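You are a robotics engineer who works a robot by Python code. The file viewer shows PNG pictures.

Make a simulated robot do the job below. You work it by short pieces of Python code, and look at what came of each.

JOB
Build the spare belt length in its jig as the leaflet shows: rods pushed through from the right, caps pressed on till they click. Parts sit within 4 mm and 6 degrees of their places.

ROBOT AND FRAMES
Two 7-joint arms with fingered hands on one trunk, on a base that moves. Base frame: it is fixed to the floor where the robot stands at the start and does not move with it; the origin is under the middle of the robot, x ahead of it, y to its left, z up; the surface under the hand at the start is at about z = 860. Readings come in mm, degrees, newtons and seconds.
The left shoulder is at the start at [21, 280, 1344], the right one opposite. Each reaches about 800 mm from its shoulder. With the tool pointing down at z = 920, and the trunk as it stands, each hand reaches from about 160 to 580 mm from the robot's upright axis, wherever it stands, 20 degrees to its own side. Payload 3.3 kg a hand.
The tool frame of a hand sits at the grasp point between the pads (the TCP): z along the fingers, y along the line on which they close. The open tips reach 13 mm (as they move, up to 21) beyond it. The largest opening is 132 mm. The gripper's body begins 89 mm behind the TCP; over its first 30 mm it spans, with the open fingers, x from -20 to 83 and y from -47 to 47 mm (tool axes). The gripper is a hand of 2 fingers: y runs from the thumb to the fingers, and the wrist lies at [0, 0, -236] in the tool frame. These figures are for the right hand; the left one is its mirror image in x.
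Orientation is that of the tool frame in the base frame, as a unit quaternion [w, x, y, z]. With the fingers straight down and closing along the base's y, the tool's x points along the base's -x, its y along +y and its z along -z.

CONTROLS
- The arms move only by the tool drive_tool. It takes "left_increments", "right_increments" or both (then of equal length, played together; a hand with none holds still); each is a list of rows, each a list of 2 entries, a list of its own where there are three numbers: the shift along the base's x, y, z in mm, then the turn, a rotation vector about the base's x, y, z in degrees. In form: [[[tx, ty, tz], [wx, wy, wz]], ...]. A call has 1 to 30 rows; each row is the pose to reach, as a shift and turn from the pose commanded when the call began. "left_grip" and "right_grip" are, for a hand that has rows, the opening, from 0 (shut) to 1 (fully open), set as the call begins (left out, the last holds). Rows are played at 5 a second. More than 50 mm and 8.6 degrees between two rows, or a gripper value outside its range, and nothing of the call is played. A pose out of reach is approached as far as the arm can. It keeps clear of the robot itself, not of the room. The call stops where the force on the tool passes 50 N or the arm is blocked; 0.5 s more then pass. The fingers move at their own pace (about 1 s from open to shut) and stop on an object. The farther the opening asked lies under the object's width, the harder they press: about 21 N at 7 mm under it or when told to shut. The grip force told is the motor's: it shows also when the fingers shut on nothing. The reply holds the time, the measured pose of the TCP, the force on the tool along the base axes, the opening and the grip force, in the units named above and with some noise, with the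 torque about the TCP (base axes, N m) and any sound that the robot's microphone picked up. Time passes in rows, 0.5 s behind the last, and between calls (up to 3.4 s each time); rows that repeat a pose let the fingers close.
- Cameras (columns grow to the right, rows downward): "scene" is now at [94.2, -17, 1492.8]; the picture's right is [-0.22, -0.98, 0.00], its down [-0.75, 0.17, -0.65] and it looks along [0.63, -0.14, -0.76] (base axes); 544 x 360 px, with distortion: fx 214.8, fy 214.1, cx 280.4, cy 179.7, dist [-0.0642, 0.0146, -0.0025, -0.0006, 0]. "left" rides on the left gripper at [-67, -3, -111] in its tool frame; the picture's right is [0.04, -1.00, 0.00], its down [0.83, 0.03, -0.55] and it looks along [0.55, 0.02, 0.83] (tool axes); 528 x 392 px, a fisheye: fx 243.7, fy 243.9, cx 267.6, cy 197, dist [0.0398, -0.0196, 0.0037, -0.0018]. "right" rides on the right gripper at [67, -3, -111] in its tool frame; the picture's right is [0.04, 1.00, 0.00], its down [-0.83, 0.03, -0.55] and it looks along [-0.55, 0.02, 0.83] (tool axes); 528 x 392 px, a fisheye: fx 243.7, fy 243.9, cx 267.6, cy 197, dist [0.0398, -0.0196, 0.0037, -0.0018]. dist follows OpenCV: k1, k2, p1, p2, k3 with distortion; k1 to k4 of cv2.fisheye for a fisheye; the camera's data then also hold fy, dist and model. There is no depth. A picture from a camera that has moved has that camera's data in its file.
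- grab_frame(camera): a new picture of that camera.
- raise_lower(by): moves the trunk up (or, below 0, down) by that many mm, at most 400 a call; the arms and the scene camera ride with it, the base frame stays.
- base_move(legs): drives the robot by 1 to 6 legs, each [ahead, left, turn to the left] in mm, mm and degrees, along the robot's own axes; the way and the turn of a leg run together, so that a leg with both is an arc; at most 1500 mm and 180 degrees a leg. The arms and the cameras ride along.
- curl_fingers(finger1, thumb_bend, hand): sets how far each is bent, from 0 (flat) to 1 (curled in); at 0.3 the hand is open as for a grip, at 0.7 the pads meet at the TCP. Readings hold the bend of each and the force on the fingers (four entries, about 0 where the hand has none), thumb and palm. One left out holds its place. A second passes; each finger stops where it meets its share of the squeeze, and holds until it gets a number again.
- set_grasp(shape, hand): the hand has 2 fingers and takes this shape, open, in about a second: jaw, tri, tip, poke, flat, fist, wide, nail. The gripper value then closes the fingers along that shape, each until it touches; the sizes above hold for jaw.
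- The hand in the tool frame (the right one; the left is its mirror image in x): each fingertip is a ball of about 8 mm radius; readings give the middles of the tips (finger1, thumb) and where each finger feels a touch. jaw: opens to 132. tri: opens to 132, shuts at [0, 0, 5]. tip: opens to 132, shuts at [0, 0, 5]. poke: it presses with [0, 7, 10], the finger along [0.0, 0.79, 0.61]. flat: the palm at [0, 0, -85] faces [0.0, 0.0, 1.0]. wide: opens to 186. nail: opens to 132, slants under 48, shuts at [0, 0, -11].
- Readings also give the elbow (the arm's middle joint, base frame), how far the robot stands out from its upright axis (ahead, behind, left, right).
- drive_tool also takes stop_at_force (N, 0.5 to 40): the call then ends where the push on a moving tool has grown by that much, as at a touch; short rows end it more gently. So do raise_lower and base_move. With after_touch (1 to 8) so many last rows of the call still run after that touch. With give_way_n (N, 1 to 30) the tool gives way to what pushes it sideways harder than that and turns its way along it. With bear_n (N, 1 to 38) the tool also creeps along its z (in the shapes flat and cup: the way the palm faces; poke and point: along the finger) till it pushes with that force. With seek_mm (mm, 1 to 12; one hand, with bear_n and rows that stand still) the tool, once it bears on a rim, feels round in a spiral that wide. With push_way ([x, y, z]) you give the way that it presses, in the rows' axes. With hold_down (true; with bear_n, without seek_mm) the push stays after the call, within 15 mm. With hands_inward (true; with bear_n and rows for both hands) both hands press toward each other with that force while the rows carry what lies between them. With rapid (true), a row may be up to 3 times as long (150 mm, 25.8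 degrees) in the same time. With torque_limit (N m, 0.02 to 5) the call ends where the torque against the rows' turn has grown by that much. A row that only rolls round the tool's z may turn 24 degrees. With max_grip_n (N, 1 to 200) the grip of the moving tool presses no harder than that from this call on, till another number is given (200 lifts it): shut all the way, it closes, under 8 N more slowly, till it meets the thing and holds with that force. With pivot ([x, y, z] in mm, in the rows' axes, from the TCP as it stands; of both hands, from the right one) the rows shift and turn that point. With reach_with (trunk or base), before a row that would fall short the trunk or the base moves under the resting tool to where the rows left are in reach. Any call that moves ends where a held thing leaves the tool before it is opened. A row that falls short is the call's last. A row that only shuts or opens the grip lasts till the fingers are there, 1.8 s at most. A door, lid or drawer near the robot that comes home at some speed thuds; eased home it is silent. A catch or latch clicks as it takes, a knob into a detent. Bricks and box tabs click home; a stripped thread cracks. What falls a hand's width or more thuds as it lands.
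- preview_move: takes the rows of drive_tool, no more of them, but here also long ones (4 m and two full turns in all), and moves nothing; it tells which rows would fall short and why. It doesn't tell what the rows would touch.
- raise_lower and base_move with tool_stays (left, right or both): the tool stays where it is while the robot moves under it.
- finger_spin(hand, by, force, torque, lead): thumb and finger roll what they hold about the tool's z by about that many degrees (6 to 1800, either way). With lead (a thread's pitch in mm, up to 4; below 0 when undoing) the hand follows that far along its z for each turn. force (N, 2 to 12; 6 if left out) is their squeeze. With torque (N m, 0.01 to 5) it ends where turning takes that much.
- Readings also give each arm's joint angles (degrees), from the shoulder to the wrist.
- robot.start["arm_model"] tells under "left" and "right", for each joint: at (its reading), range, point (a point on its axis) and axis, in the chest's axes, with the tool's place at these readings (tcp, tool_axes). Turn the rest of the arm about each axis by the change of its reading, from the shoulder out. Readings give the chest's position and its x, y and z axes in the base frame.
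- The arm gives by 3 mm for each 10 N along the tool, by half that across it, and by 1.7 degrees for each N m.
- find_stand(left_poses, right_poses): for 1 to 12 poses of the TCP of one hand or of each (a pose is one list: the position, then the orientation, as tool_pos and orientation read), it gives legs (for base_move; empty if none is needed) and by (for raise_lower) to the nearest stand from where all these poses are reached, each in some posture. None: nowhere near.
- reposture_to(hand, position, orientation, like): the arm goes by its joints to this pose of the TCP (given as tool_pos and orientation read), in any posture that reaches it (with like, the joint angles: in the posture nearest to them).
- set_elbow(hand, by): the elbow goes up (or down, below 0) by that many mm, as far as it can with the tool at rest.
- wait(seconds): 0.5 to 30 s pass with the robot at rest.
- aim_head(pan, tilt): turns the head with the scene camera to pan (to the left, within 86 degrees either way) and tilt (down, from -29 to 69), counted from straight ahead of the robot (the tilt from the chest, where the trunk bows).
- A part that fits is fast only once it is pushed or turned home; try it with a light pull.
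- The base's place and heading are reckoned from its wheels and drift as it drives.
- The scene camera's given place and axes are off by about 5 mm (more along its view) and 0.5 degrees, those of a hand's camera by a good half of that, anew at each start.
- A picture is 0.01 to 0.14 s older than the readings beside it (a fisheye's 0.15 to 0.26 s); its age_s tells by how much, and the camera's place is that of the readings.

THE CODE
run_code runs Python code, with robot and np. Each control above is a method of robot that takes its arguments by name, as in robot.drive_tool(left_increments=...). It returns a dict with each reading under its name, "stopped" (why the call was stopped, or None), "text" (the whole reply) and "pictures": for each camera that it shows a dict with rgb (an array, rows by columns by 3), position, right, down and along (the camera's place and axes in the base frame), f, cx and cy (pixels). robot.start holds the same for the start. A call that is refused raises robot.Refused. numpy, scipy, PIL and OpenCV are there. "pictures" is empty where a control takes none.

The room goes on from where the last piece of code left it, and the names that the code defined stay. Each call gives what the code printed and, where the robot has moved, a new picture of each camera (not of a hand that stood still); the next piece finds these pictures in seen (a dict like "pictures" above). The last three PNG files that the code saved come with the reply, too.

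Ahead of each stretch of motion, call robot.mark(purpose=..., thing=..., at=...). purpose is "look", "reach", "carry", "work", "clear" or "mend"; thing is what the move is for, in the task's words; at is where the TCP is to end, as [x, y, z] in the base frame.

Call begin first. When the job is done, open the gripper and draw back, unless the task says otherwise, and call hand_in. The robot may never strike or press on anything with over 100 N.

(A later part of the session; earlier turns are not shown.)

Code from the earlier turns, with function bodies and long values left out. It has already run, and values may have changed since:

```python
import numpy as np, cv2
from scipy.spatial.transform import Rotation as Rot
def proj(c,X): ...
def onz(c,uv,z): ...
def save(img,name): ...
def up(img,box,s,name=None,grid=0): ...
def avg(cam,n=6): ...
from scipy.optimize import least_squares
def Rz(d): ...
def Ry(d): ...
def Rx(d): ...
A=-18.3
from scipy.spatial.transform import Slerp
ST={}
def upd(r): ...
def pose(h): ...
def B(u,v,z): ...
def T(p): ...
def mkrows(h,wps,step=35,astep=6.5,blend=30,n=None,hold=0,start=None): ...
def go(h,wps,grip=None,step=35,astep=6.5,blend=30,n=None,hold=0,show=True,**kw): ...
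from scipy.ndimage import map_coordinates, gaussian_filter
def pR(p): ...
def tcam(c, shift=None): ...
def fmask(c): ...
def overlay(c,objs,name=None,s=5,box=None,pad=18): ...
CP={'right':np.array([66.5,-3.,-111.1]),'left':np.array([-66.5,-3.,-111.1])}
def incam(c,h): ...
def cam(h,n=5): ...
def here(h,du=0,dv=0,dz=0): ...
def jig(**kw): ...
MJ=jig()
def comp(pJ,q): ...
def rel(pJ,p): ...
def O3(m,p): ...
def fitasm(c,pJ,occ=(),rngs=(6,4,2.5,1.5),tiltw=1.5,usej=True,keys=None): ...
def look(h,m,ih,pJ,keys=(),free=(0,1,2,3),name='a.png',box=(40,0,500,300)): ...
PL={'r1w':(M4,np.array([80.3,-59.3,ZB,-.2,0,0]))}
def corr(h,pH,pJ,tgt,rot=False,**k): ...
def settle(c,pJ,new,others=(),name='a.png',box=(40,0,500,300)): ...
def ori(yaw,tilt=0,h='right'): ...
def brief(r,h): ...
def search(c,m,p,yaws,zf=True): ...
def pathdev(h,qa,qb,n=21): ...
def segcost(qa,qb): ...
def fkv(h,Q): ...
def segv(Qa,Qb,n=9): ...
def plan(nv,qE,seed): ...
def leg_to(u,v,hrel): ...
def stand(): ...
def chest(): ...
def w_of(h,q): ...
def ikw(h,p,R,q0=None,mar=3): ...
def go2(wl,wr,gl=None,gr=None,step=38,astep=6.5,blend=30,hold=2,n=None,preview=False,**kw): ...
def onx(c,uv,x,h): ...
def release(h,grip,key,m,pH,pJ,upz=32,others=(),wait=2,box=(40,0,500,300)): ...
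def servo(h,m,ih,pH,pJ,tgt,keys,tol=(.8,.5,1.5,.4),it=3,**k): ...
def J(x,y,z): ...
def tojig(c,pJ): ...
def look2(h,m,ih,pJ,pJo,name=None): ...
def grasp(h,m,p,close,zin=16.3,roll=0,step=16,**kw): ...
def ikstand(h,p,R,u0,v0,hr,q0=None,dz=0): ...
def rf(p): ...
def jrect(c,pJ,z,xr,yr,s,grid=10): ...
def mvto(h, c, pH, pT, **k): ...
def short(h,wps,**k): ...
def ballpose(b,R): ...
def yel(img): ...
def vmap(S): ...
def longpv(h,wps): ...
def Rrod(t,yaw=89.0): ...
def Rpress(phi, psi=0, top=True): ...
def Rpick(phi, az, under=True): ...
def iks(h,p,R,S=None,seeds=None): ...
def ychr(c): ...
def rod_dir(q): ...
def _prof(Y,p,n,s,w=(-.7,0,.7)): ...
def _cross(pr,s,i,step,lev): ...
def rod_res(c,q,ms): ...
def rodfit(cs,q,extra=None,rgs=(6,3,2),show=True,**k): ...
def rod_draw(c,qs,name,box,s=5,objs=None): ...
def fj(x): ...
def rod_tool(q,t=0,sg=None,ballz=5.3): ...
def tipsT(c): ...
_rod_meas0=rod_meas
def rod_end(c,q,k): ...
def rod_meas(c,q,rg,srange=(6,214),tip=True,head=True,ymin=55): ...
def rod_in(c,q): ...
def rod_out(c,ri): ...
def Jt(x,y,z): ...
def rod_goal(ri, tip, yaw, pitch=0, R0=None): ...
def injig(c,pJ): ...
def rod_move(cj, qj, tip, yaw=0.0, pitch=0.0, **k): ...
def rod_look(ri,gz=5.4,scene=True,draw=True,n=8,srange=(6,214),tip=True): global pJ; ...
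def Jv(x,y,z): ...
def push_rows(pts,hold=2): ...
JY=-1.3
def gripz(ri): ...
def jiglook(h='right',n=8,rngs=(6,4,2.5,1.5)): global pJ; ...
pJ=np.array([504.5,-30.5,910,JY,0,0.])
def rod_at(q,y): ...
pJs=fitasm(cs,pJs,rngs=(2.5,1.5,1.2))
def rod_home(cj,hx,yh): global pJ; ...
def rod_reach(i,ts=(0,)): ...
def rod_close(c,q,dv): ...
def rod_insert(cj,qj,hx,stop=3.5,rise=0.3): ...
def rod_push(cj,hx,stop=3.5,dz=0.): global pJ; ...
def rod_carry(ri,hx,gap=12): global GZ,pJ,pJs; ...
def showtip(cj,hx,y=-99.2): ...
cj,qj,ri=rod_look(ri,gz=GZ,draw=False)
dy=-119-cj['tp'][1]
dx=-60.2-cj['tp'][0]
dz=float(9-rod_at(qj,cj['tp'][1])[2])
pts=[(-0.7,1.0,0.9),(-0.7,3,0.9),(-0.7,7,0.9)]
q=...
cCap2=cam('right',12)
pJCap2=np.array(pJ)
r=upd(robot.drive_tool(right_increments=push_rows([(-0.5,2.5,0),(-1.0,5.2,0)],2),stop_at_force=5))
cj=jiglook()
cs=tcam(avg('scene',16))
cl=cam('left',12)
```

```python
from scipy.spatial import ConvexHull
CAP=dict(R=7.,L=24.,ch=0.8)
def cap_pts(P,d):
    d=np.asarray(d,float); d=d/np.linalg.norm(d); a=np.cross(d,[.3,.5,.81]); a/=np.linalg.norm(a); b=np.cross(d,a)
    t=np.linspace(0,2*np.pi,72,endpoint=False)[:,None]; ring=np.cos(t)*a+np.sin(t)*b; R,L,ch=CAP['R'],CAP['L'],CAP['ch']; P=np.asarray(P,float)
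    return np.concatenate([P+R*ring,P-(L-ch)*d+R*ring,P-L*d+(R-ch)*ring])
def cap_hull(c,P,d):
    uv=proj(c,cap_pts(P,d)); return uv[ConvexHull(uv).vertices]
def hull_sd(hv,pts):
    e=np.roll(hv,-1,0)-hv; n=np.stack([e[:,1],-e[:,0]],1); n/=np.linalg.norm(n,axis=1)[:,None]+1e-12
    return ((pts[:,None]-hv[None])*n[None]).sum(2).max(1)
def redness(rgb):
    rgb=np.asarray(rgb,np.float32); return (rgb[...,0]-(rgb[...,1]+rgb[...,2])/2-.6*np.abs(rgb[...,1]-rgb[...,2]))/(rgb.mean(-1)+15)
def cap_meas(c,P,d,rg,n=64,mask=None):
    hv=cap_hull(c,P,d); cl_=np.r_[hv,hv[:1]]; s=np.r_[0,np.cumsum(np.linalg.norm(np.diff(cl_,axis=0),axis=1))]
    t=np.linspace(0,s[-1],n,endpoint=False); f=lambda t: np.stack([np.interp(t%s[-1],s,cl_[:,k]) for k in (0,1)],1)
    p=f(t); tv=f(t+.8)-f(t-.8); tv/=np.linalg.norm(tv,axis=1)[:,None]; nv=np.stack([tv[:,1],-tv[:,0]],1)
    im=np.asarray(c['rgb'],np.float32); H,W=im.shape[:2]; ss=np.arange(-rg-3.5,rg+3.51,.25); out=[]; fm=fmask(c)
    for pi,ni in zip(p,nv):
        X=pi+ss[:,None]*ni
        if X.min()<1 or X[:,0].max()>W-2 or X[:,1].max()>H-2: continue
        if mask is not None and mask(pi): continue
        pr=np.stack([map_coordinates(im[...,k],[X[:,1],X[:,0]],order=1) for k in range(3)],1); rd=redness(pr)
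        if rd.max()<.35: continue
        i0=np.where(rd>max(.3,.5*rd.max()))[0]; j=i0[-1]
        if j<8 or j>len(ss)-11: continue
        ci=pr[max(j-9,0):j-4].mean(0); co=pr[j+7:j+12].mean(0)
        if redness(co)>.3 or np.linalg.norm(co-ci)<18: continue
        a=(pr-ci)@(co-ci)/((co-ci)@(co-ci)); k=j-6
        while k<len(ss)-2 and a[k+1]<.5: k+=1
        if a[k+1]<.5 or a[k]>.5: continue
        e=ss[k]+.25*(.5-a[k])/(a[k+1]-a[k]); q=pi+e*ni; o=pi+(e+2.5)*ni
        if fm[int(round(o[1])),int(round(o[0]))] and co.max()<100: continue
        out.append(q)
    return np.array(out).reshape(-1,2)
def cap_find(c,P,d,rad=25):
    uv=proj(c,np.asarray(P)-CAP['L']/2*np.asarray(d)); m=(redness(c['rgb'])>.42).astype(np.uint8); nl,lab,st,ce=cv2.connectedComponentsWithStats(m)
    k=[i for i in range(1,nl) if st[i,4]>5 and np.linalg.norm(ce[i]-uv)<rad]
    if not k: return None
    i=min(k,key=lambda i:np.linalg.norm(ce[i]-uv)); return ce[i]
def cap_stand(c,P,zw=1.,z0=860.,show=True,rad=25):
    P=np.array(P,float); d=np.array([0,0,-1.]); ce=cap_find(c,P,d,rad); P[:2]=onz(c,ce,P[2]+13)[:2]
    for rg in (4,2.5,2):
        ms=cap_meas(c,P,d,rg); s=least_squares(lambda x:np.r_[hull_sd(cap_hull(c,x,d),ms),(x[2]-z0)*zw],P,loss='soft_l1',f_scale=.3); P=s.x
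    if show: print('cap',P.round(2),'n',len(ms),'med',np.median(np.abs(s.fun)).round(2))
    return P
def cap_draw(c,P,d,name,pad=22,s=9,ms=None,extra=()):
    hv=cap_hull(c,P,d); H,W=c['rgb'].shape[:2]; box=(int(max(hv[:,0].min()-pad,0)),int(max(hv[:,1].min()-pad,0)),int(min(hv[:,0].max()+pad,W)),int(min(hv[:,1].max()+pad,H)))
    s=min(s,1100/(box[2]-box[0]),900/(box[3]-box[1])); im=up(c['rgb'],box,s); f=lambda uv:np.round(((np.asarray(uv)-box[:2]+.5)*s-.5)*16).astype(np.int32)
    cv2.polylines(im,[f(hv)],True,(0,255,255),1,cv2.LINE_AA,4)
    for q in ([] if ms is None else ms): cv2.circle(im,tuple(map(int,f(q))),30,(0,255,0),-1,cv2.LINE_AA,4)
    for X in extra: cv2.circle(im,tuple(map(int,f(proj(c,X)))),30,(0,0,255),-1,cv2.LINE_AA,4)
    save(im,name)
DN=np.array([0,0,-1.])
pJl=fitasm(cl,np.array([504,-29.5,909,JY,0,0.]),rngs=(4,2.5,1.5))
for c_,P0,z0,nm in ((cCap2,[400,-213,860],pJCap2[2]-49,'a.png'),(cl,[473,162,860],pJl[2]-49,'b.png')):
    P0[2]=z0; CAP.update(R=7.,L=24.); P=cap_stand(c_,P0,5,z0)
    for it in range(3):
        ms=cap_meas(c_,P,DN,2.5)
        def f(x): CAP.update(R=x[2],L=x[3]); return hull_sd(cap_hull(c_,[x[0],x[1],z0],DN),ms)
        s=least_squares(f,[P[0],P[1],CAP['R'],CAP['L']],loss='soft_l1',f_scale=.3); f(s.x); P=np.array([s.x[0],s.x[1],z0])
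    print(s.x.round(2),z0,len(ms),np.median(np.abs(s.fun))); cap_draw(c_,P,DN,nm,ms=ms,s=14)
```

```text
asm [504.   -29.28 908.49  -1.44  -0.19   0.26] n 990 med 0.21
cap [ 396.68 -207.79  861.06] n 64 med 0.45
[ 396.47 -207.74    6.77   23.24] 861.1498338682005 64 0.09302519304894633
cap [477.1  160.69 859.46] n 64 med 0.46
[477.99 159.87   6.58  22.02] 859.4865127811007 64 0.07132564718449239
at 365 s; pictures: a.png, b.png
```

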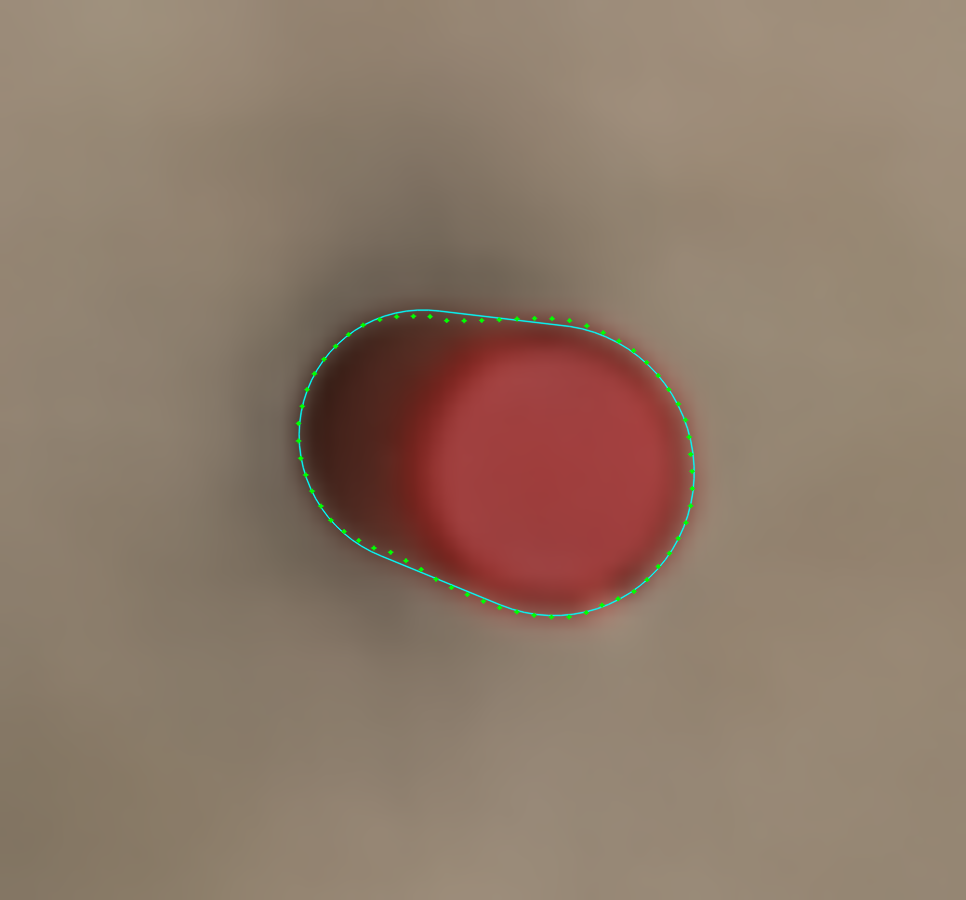

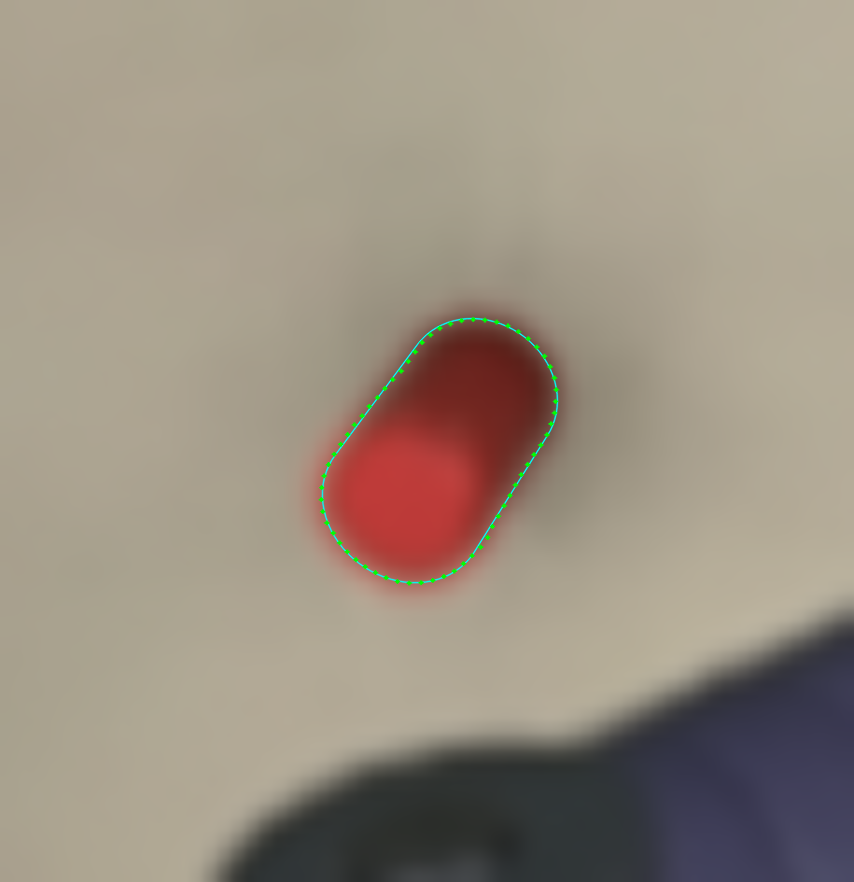

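```python
CAP.update(R=7.,L=24.); BIAS=0.4
_hull_sd=hull_sd
def hull_sd(hv,pts): return _hull_sd(hv,pts)+BIAS
C1=cap_stand(cl,[477,160,859.5],5,859.5); C2=cap_stand(cCap2,[396.5,-208,861],5,861.1)
GH=16.5
def cap_tool(P,phi,az,bz=5.0):
    R=Rpick(phi,az,under=False); return B(P[0],P[1],P[2]+GH)-bz*R[:,2],R
def press_tool(hx,yopen,phi,psi=0,bz=5.0,pj=None):
    pj=np.array([504,-29.5,909,JY,0,0.]) if pj is None else pj
    R=Rz(A+pj[3])@Rz(-A)@Rpress(phi,psi,False); g=np.array(pj[:3])+pR([0,0,0,pj[3],0,0])@np.array([hx,yopen+GH,8.6])
    return B(*g)-bz*R[:,2],R
for phi in (50,56):
  for az in (-110,-125,-140,-155):
    p,R=cap_tool(C1,phi,az); pp,Rp=press_tool(-60,135,phi)
    mid=Slerp([0,1],Rot.from_matrix([R,Rp]))(.5).as_matrix()
    w=[(p+B(0,15,55),R),(p,R),(p+B(0,5,45),R),((p+pp)/2+B(0,10,35),mid),(pp,Rp),(pp+Jv(0,-36,0),Rp)]
    print(phi,az,longpv('left',w),np.degrees(Rot.from_matrix(R@pose('left')[1].T).magnitude()).round(0),np.degrees(Rot.from_matrix(R@Rp.T).magnitude()).round(0))
```

```text
cap [477.46 160.34 859.49] n 64 med 0.24
cap [ 396.64 -207.77  861.09] n 64 med 0.11
50 -110 every row is in reach 84.0 167.0
50 -125 every row is in reach 73.0 156.0
50 -140 left hand would fall short: row 2 (row 2: joint 3 at its end (1 is at the shoulder); short by 39.0 mm and 1.0 degrees; another posture of the arm reaches the last pose; w 63.0 146.0
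50 -155 left hand would fall short: row 1, 2, 3, 4 (row 1: joint 3 at its end (1 is at the shoulder); short by 15.0 mm and 8.0 degrees; another posture of the arm reaches the las 56.0 136.0
56 -110 every row is in reach 87.0 167.0
56 -125 every row is in reach 77.0 156.0
56 -140 left hand would fall short: row 1, 2, 3, 4 (row 1: joint 3 at its end (1 is at the shoulder); short by 15.0 mm and 10.0 degrees; another posture of the arm reaches the la 68.0 146.0
56 -155 left hand would fall short: row 1, 2, 3, 4 (row 1: joint 3 at its end (1 is at the shoulder); short by 26.0 mm and 15.0 degrees; another posture of the arm reaches the la 61.0 136.0
at 365 s; pictures: scene
```

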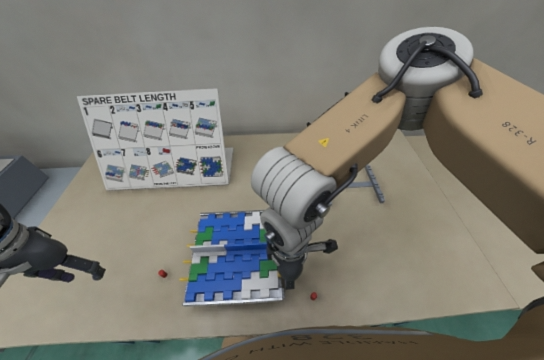

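```python
PHI=55.
p,R=cap_tool(C1,PHI,-120); pre=p-R[:,2]*38+B(0,0,8)
t_=short('left',[(pre,R),(p,R)]); print(t_); assert t_.startswith('every')
robot.mark(purpose='reach',thing='red cap',at=[float(x) for x in p])
r=go('left',[(pre,R)],grip=0.25,astep=7,hold=3)
c=cam('left',10); P=cap_stand(c,C1,1,859.5); cap_draw(c,P,DN,'a.png')
pJl=fitasm(c,np.array([504,-29.3,908.5,JY,0,0.]),rngs=(6,4,2.5,1.5))
overlay(c,[(MJ,pJl)]+[(PL[k][0],comp(pJl,PL[k][1])) for k in PL],'b.png',box=(130,200,480,380),s=4)
```

```text
every row is in reach
left uvz [494.9 189.2 909.5] ypr [59.9 54.9  0.2] F [-0.  -0.   0.1] M [0.02 0.01 0.03] w 31.9 gf 0.2 tips [[-0.4, 23.4, 5.2], [-0.5, -25.0, 4.4]] q [82.9, 23.5, -138.9, 43.2, -63.8, 83.4, 69.1]
   stopped: None ['clock: 369.2']
cap [474.64 157.4  857.29] n 64 med 0.16
asm [501.86 -28.82 909.82  -1.58   0.1    0.28] n 838 med 0.24
at 369 s; pictures: scene, left, a.png, b.png
```

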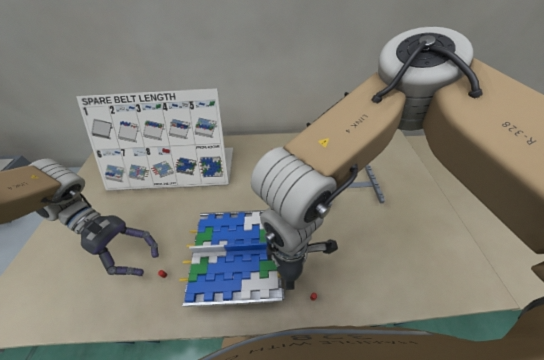

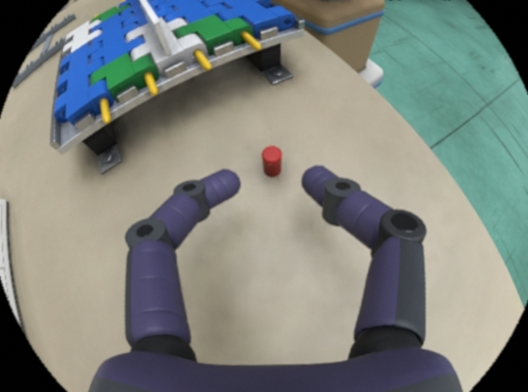

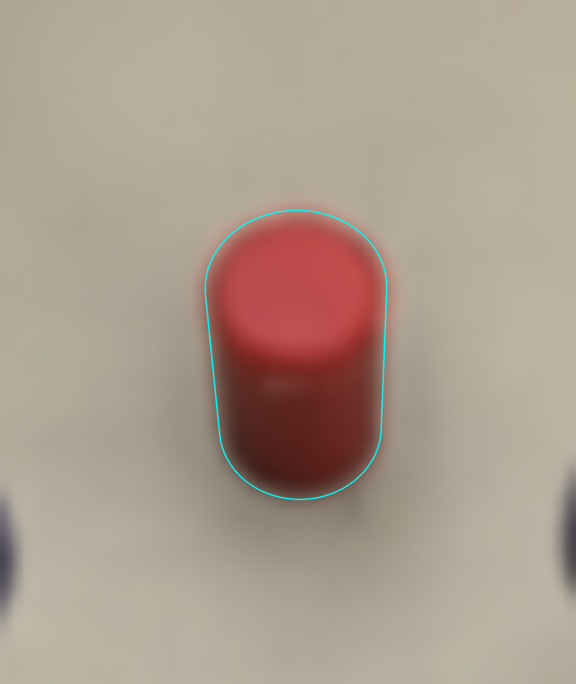

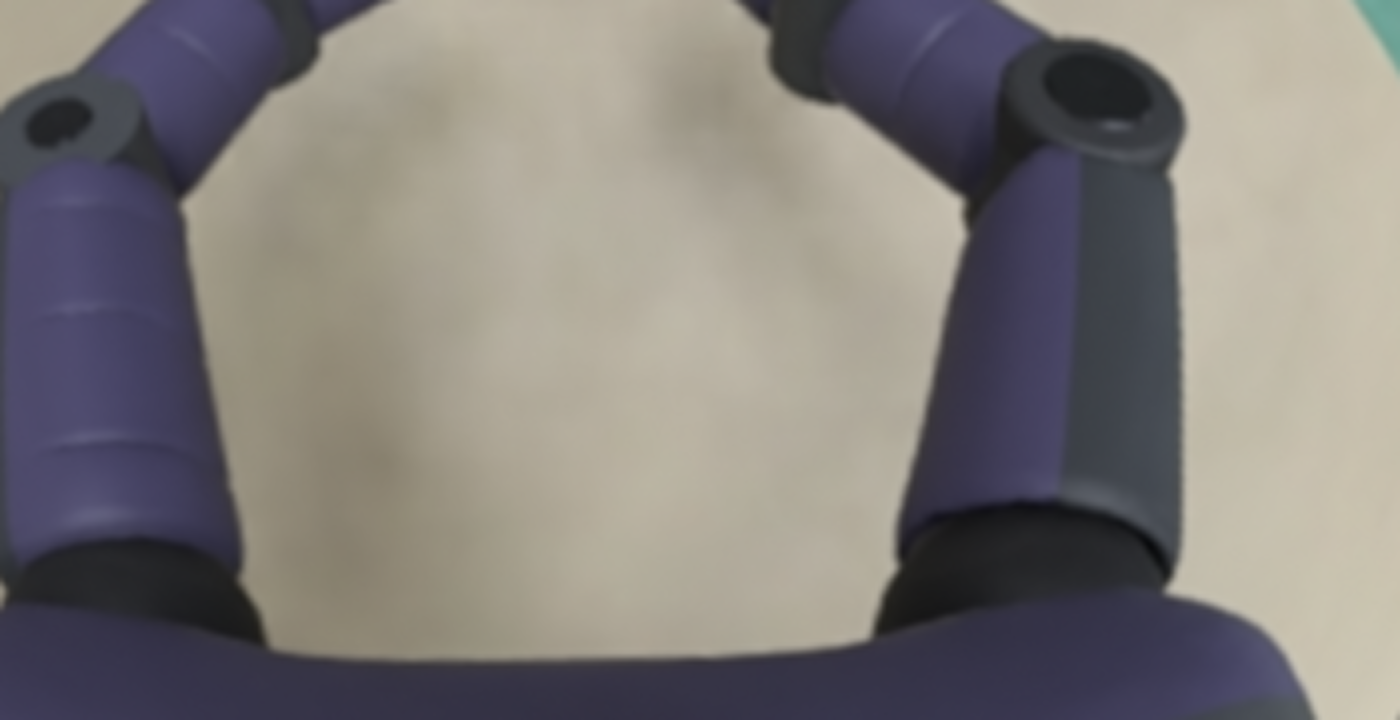

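```python
cPre=c; pJPre=np.array(pJl); pj_=injig(cPre,pJPre)
pJl0=fitasm(cl,np.array([504,-29.3,908.5,JY,0,0.]),rngs=(3,1.5)); lj=injig(cl,pJl0); rj2=injig(cCap2,pJCap2)
Pj=[(C1-pJl0[:3])@pR(pJl0),(C2-pJCap2[:3])@pR(pJCap2)]
vs=[(pj_,0),(lj,0),(rj2,1)]
x=np.r_[Pj[0][:2],Pj[1][:2],-49,7,23.5,0.4]
def upd_(x):
    global BIAS
    CAP.update(R=x[5],L=x[6]); BIAS=x[7]; return [np.r_[x[0:2],x[4]],np.r_[x[2:4],x[4]]]
for it in range(3):
    Ps=upd_(x); mss=[cap_meas(c_,Ps[i],DN,3) for c_,i in vs]
    def f(x):
        Ps=upd_(x); return np.concatenate([hull_sd(cap_hull(c_,Ps[i],DN),ms) for (c_,i),ms in zip(vs,mss)]+[[(x[4]+49)*1.]])
    s=least_squares(f,x,loss='soft_l1',f_scale=.3); x=s.x
print(x.round(2),np.median(np.abs(s.fun)))
TIP={}
for hx in (-60,-20,20,60):
    cs_=[pj_]+([lj] if hx<50 else [])
    q=rodfit(cs_,[hx,121.5,8.6,0,0],extra=lambda x:[x[3]*3,x[4]*3,(x[2]-8.6)*.3],rgs=(4,2.5,2),srange=(4,19),head=False); TIP[hx]=q
rod_draw(pj_,list(TIP.values()),'a.png',(80,15,290,140),s=6.5)
up(cPre['rgb'],(185,35,275,85),14,'b.png')
```

```text
asm [504.   -29.25 908.51  -1.44  -0.2    0.26] n 989 med 0.21
[ -31.01  187.73 -103.14 -180.32  -48.74    7.45   23.18    1.09] 0.24444371368830764
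rod [-60.05 122.77   8.61  -0.01  -0.  ] n 5 med 0.08 ends [('t', np.float64(0.29))] w 0.96 []
rod [-60.05 122.77   8.61  -0.01  -0.  ] n 5 med 0.24 ends [('t', np.float64(-0.46))] w 1.23 []
rod [-19.96 123.72   8.77  -0.     0.  ] n 5 med 0.03 ends [('t', np.float64(0.28))] w 1.01 []
rod [-19.96 123.72   8.77  -0.     0.  ] n 5 med 0.27 ends [('t', np.float64(-0.42))] w 1.19 []
rod [ 20.55 122.59   8.87   0.    -0.  ] n 4 med 0.04 ends [('t', np.float64(-0.0))] w 1.06 []
rod [ 20.55 122.59   8.87   0.    -0.  ] n 1 med 0.1 ends [] w 1.28 []
rod [ 58.84 123.2    8.6    0.    -0.  ] n 5 med 0.06 ends [('t', np.float64(-0.0))] w 1.04 []
at 369 s; pictures: a.png, b.png
```

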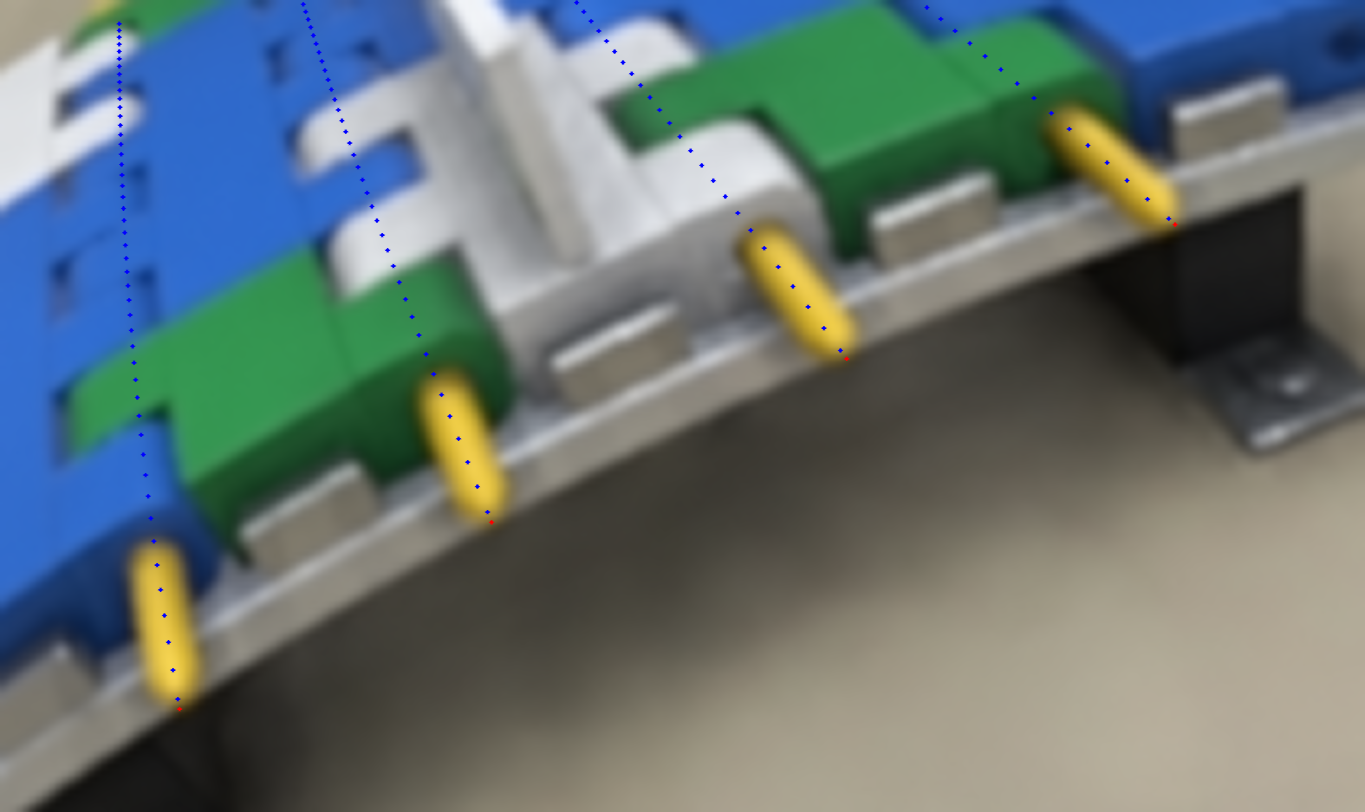

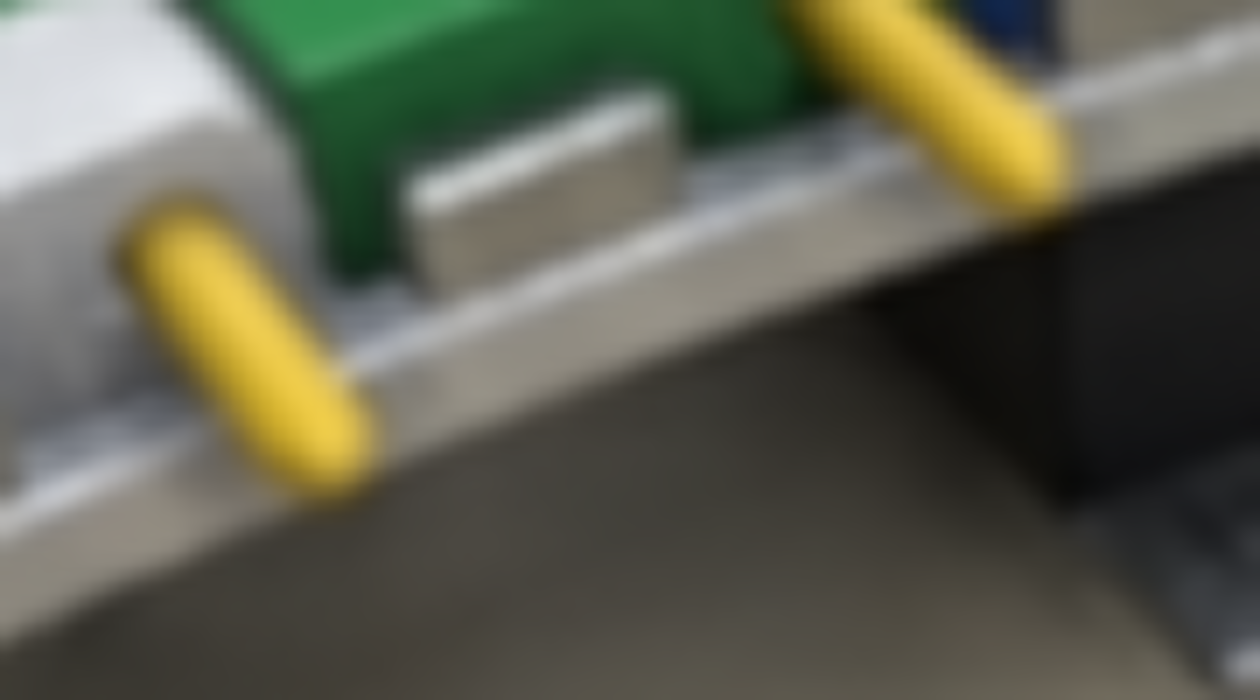

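```python
CAP.update(R=7.,L=23.2); BIAS=0.6; GH=16.0
P=cap_stand(cPre,P,10,pJPre[2]-49)
p,R=cap_tool(P,PHI,-120)
r=go('left',[(p,R)],step=16,hold=3)
c=cam('left',12); pJl=fitasm(c,pJPre,rngs=(4,2.5,1.5))
P=cap_stand(c,P,10,pJl[2]-49); ms=cap_meas(c,P,DN,2.5); cap_draw(c,P,DN,'a.png',ms=ms,s=12)
def capin(c,P,d): return (np.asarray(P)-c['tp'])@c['tR'],np.asarray(d)@c['tR']
print('grip point in tool',capin(c,P+[0,0,GH],DN)[0].round(2),ST['left_fingertips'])
P0=P.copy()
def f(x): CAP.update(R=x[2],L=x[3]); return hull_sd(cap_hull(c,[x[0],x[1],P0[2]],DN),ms)
s=least_squares(f,[P[0],P[1],7,23.2],loss='soft_l1',f_scale=.3); print(s.x.round(2),np.median(np.abs(s.fun))); CAP.update(R=7.,L=23.2)
```

```text
cap [475.53 158.92 860.82] n 64 med 0.09
left uvz [478.4 163.1 879. ] ypr [60.3 55.   0.2] F [-0.1 -0.7 -0.3] M [0.01 0.03 0.06] w 31.9 gf 0.0 tips [[-0.4, 23.4, 5.2], [-0.5, -25.0, 4.4]] q [76.7, 25.9, -124.1, 45.9, -70.3, 70.1, 67.1]
   stopped: None ['clock: 370.7']
asm [502.98 -27.59 908.54  -1.48   0.     0.29] n 676 med 0.24
cap [476.77 160.46 859.55] n 64 med 0.15
grip point in tool [ 1.07 -0.1   4.49] [[-0.4, 23.4, 5.2], [-0.5, -25.0, 4.4]]
[476.78 160.47   7.04  23.25] 0.13858732578463476
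at 371 s; pictures: scene, left, a.png
```

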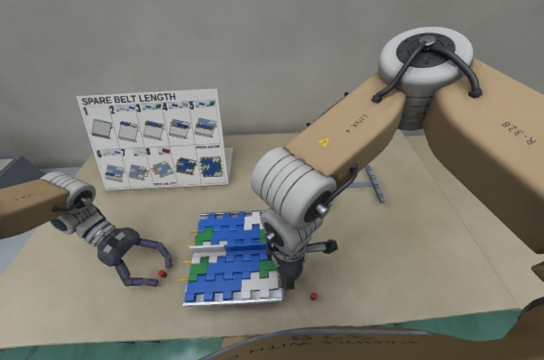

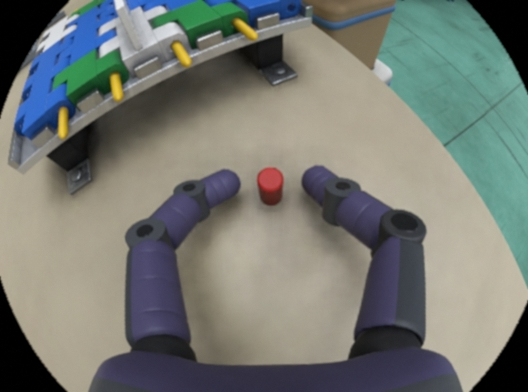

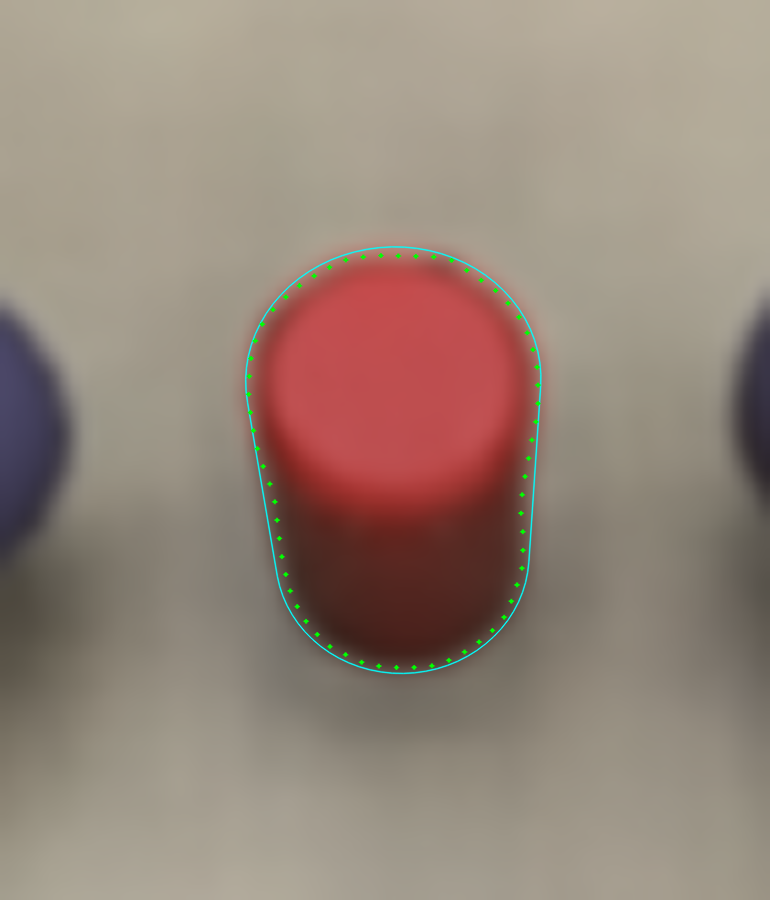

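```python
def cap_close(c,P):
    g=capin(c,P+[0,0,GH],DN)[0]; dv=c['tR']@(g-np.array([0,-0.5,5.0])); print('dv',dv.round(2))
    r=go('left',[(here('left',*dv),None)],grip=0.0,n=1,hold=5,max_grip_n=12); print(r.get('left_touch'))
    return cam('left',12)
def cap_dir(a): return rod_dir([0,0,0,a[0],a[1]])
def cap_held(c,ci,wg=1.0,wd=3.,gp=(0,None,5.),name='a.png',rgs=(3,2.5,2),show=True):
    # in-hand pose of the cap (tool frame): x = grip point (3), tilt about the pinch axis, skew
    ct=incam(c,'left'); g0=ci[0]-GH*ci[1]; d0=ci[1]
    def mk(x):
        d=Ry(x[3])@Rx(x[4])@d0; return x[:3]+GH*d,d
    view=g0-CP['left']; view/=np.linalg.norm(view)
    x=np.r_[g0,0,0]
    for rg in rgs:
        ms=cap_meas(ct,*mk(x),rg,n=80)
        f=lambda x: np.r_[hull_sd(cap_hull(ct,*mk(x)),ms),wg*(x[:3]-g0)@view,.15*(x[:3]-g0),.02*x[3],.1*x[4]]
        s=least_squares(f,x,loss='soft_l1',f_scale=.3); x=s.x
    P,d=mk(x)
    if show: print('cap in tool: grip',x[:3].round(2),'open end',P.round(2),'phi',np.degrees(np.arctan2(d[0],d[2])).round(1),'skew',np.degrees(np.arcsin(d[1])).round(1),'n',len(ms),'med',np.median(np.abs(s.fun[:len(ms)])).round(2))
    if name: cap_draw(ct,P,d,name,ms=ms,s=12)
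    return P,d
ci=capin(c,P,DN)
c=cap_close(c,P)
ci=(np.array([0,-0.5,5.])+GH*ci[1],ci[1]); ci=cap_held(c,ci)
```

```text
dv [ 0.86  0.7  -0.58]
left uvz [479.7 163.1 878.5] ypr [60.3 55.1  0.2] F [ 0.1 -0.   0.3] M [0.02 0.01 0.  ] w 9.5 gf 12.1 tips [[-0.4, 13.1, 5.6], [-0.8, -11.8, 4.0]] q [76.7, 25.5, -125.1, 45.2, -69.7, 71.0, 67.3]
   stopped: None ['clock: 372.1']
[[1.0, 8.1, 5.0], [-0.3, -4.9, 4.1]]
cap in tool: grip [-0.05  1.48  4.94] open end [13.24  1.22 13.85] phi 56.2 skew -0.9 n 44 med 0.06
at 372 s; pictures: scene, left, a.png
```

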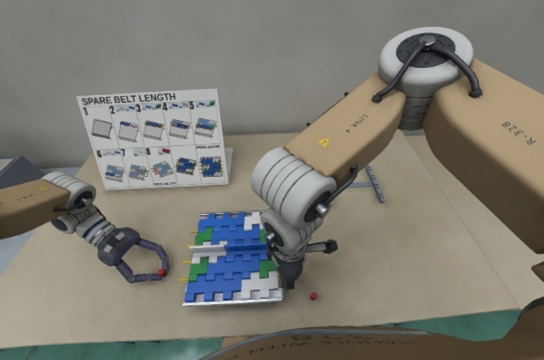

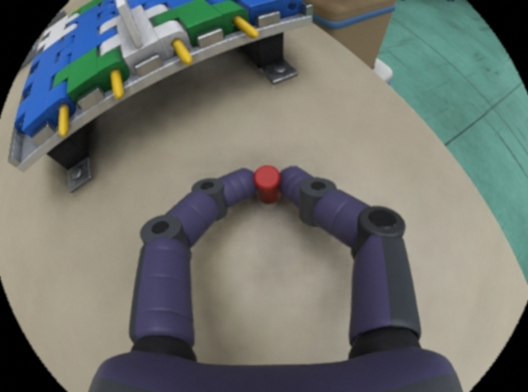

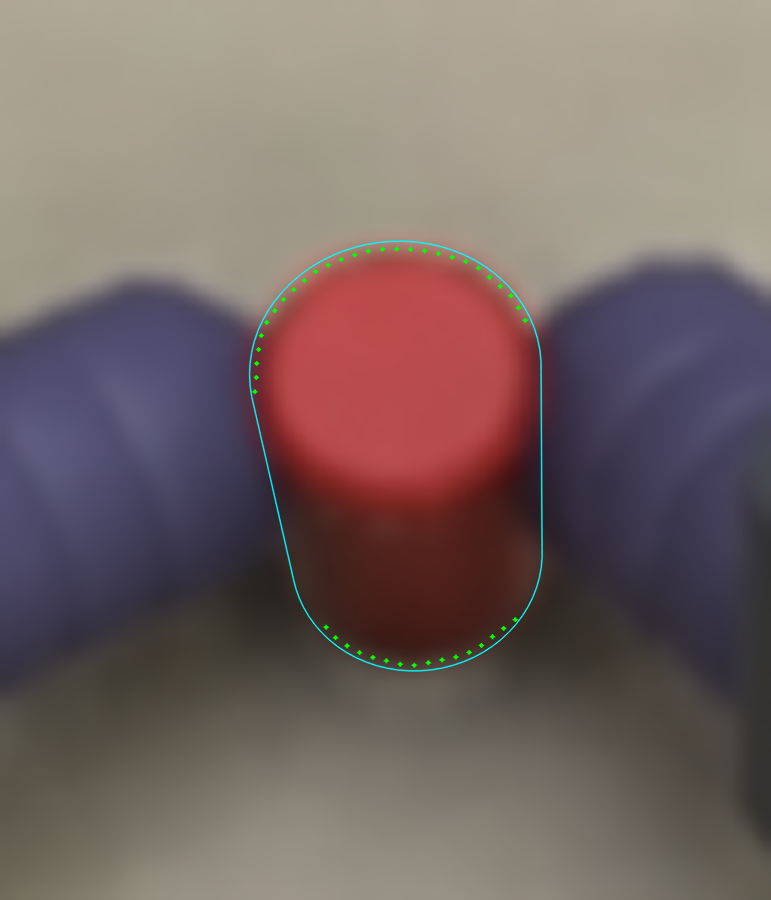

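```python
def cap_goal(ci,open_j,pj):
    W=pR([0,0,0,pj[3],0,0]); R=W@Rz(-A)@Rpress(PHI,0,False); dt=W@np.array([0,-1.,0])
    R=Rot.align_vectors([dt],[R@ci[1]])[0].as_matrix()@R
    return B(*(np.array(pj[:3])+W@np.array(open_j,float)-R@ci[0])),Rz(A)@R
pJl=np.array([503.6,-29,909,-1.45,0,0.])
goal=cap_goal(ci,[-60,139,8.7],pJl); p0,R0=pose('left')
sl=Slerp([0,1],Rot.from_matrix([R0,goal[1]]))
wps=[(p0+B(0,3,22),sl(.04).as_matrix()),((p0+goal[0])/2+B(0,14,36),sl(.5).as_matrix()),(goal[0]+Jv(0,10,1),sl(.985).as_matrix()),goal]
rows=mkrows('left',wps,step=30,astep=7.6,blend=15,hold=3); print(len(rows))
t_=robot.preview_move(left_increments=rows)['text']; print(t_); assert t_.startswith('every')
robot.mark(purpose='carry',thing='red cap',at=[float(x) for x in goal[0]])
r=upd(robot.drive_tool(left_increments=rows)); brief(r,'both')
c=cam('left',12); ci=cap_held(c,ci,name='b.png')
pJl=fitasm(c,pJl,rngs=(6,4,2.5,1.5)); lj=injig(c,pJl)
print('open end in jig',(lj['tp']+lj['tR']@ci[0]).round(2),'dir',(lj['tR']@ci[1]).round(3))
rod_draw(lj,list(TIP.values()),'a.png',(130,130,440,300),s=4.5,objs=[(MJ,np.zeros(6))]+[PL[k] for k in PL])
```

```text
26
every row is in reach
left fingertips at the last pose, as now bent (base frame): [[453.0, -15.0, 917.0], [476.0, -23.0, 918.0]]
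left uvz [447.2 130.4 920.1] ypr [-92.3 -34.1   0. ] F [ 0.  -0.  -0.1] M [-0.02 -0.05 -0.03] w 9.1 gf 12.0 tips [[-0.4, 13.1, 5.6], [0.4, -9.8, 4.5]] q [96.0, 58.4, -122.9, 118.9, -38.7, 12.8, -42.6]
right uvz [ 441.2 -149.5  923.4] ypr [88.9 -0.1  0.3] F [ 0.1 -3.3 -0.1] M [-0.04  0.02 -0.03] w 0.3 gf 11.8 tips [[-0.2, 4.8, 5.6], [0.0, -6.1, 5.4]] q [99.2, -3.0, -109.8, 118.3, -67.9, -1.8, 38.3]
   stopped: None ['clock: 378.0']
cap in tool: grip [0.25 1.59 4.77] open end [13.58  1.3  13.62] phi 56.4 skew -1.0 n 35 med 0.16
asm [503.57 -28.85 908.7   -1.55  -0.41   0.07] n 433 med 0.25
open end in jig [-62.17 138.82   8.02] dir [ 0.004 -1.     0.01 ]
at 378 s; pictures: scene, left, b.png, a.png
```

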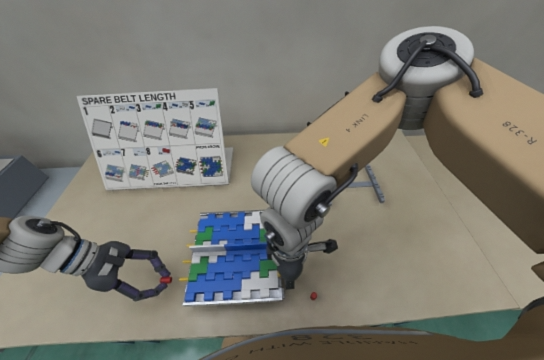

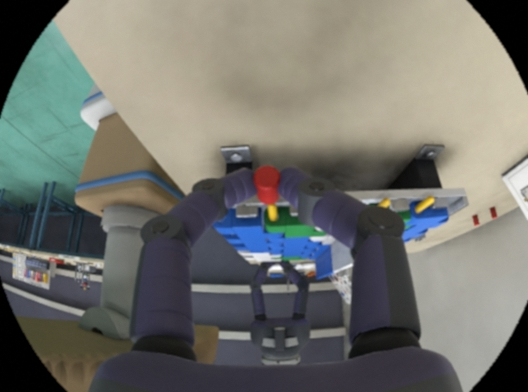

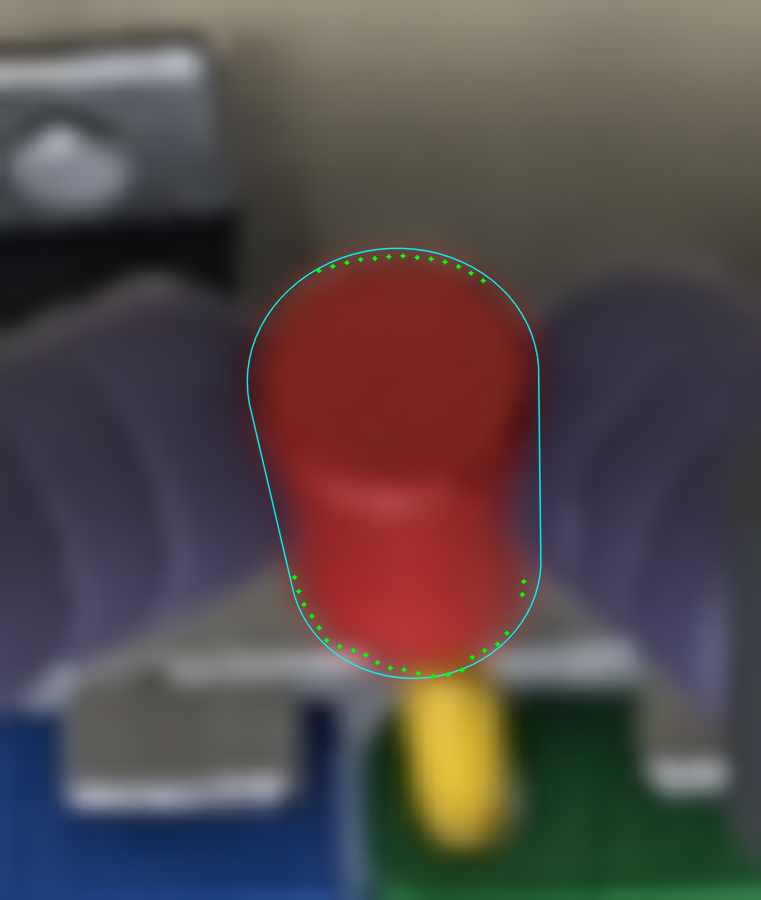

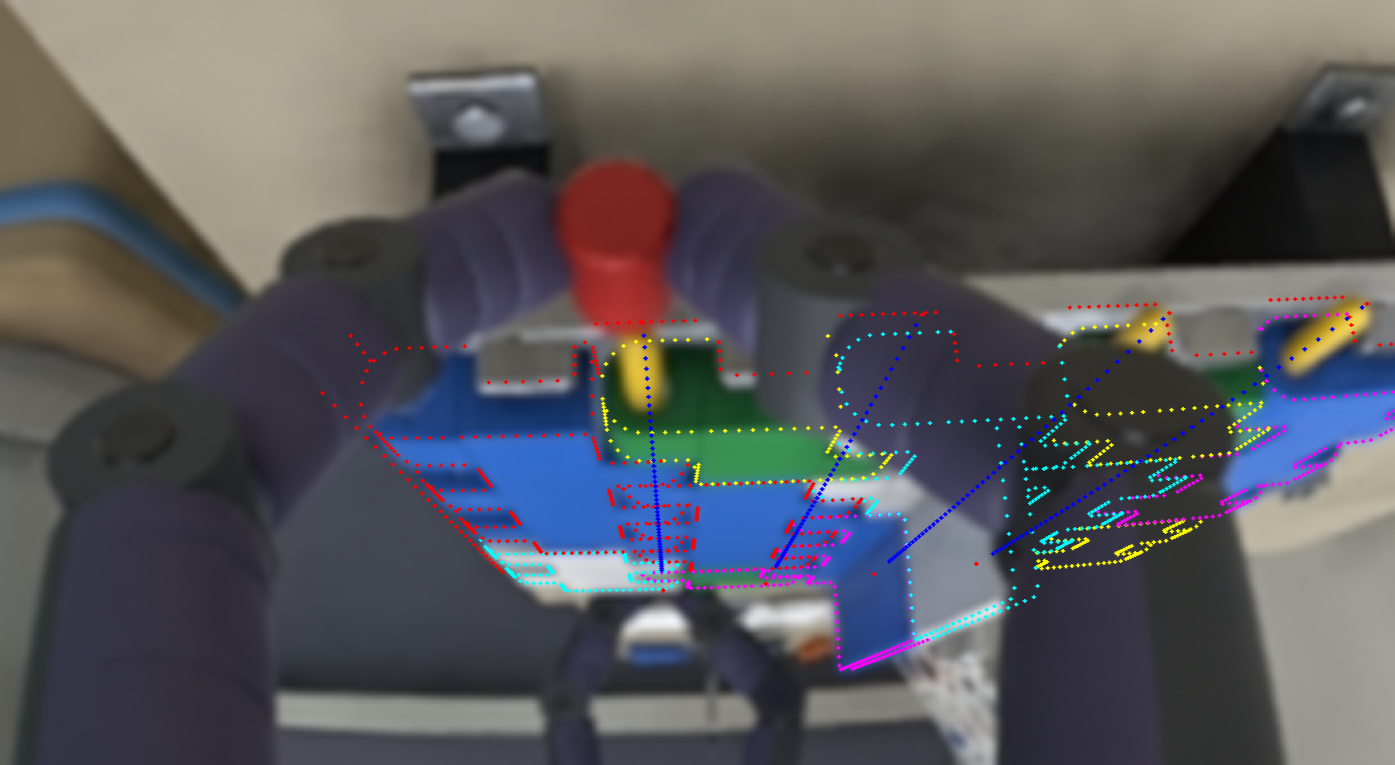

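```python
def rodline(lj,hx,y0=122.8,z0=8.65,show=True):
    q=np.array([hx,y0,z0,0,0.])
    for rg in (3,2):
        ms=[m for m in _rod_meas0(lj,q,rg,(2,21),False,False,45)]
        if len(ms)<2: print('rod not seen'); return None
        s=least_squares(lambda x:rod_res(lj,[x[0],y0,z0,0,0],ms),[q[0]]); q[0]=s.x[0]
    if show: print('rod x',q[0].round(2),'n',len(ms))
    return q[0]
xr=rodline(lj,-60.4)
cr_=cam('right',12); pJr=fitasm(cr_,np.array([503.4,-29.5,910.9,-1.5,0,0.]),rngs=(3,2,1.5)); rj=injig(cr_,pJr)
cs=tcam(avg('scene',16)); pJs=fitasm(cs,pJs,rngs=(2.5,1.5,1.2)); sj=injig(cs,pJs)
Pc=lj['tp']+lj['tR']@ci[0]; dc=lj['tR']@ci[1]
cap_draw(rj,Pc,dc,'a.png',pad=25,s=14,extra=[[-60,122.8,8.6],[-60,100.5,17]])
cap_draw(sj,Pc,dc,'b.png',pad=25,s=14,extra=[[-60,122.8,8.6],[-60,100.5,8.6]])
```

```text
rod x -60.98 n 2
asm [503.36 -29.64 910.77  -1.57  -0.52  -0.12] n 806 med 0.23
asm [497.18 -29.9  908.99  -1.09  -0.42  -0.24] n 1005 med 0.21
at 378 s; pictures: a.png, b.png
```

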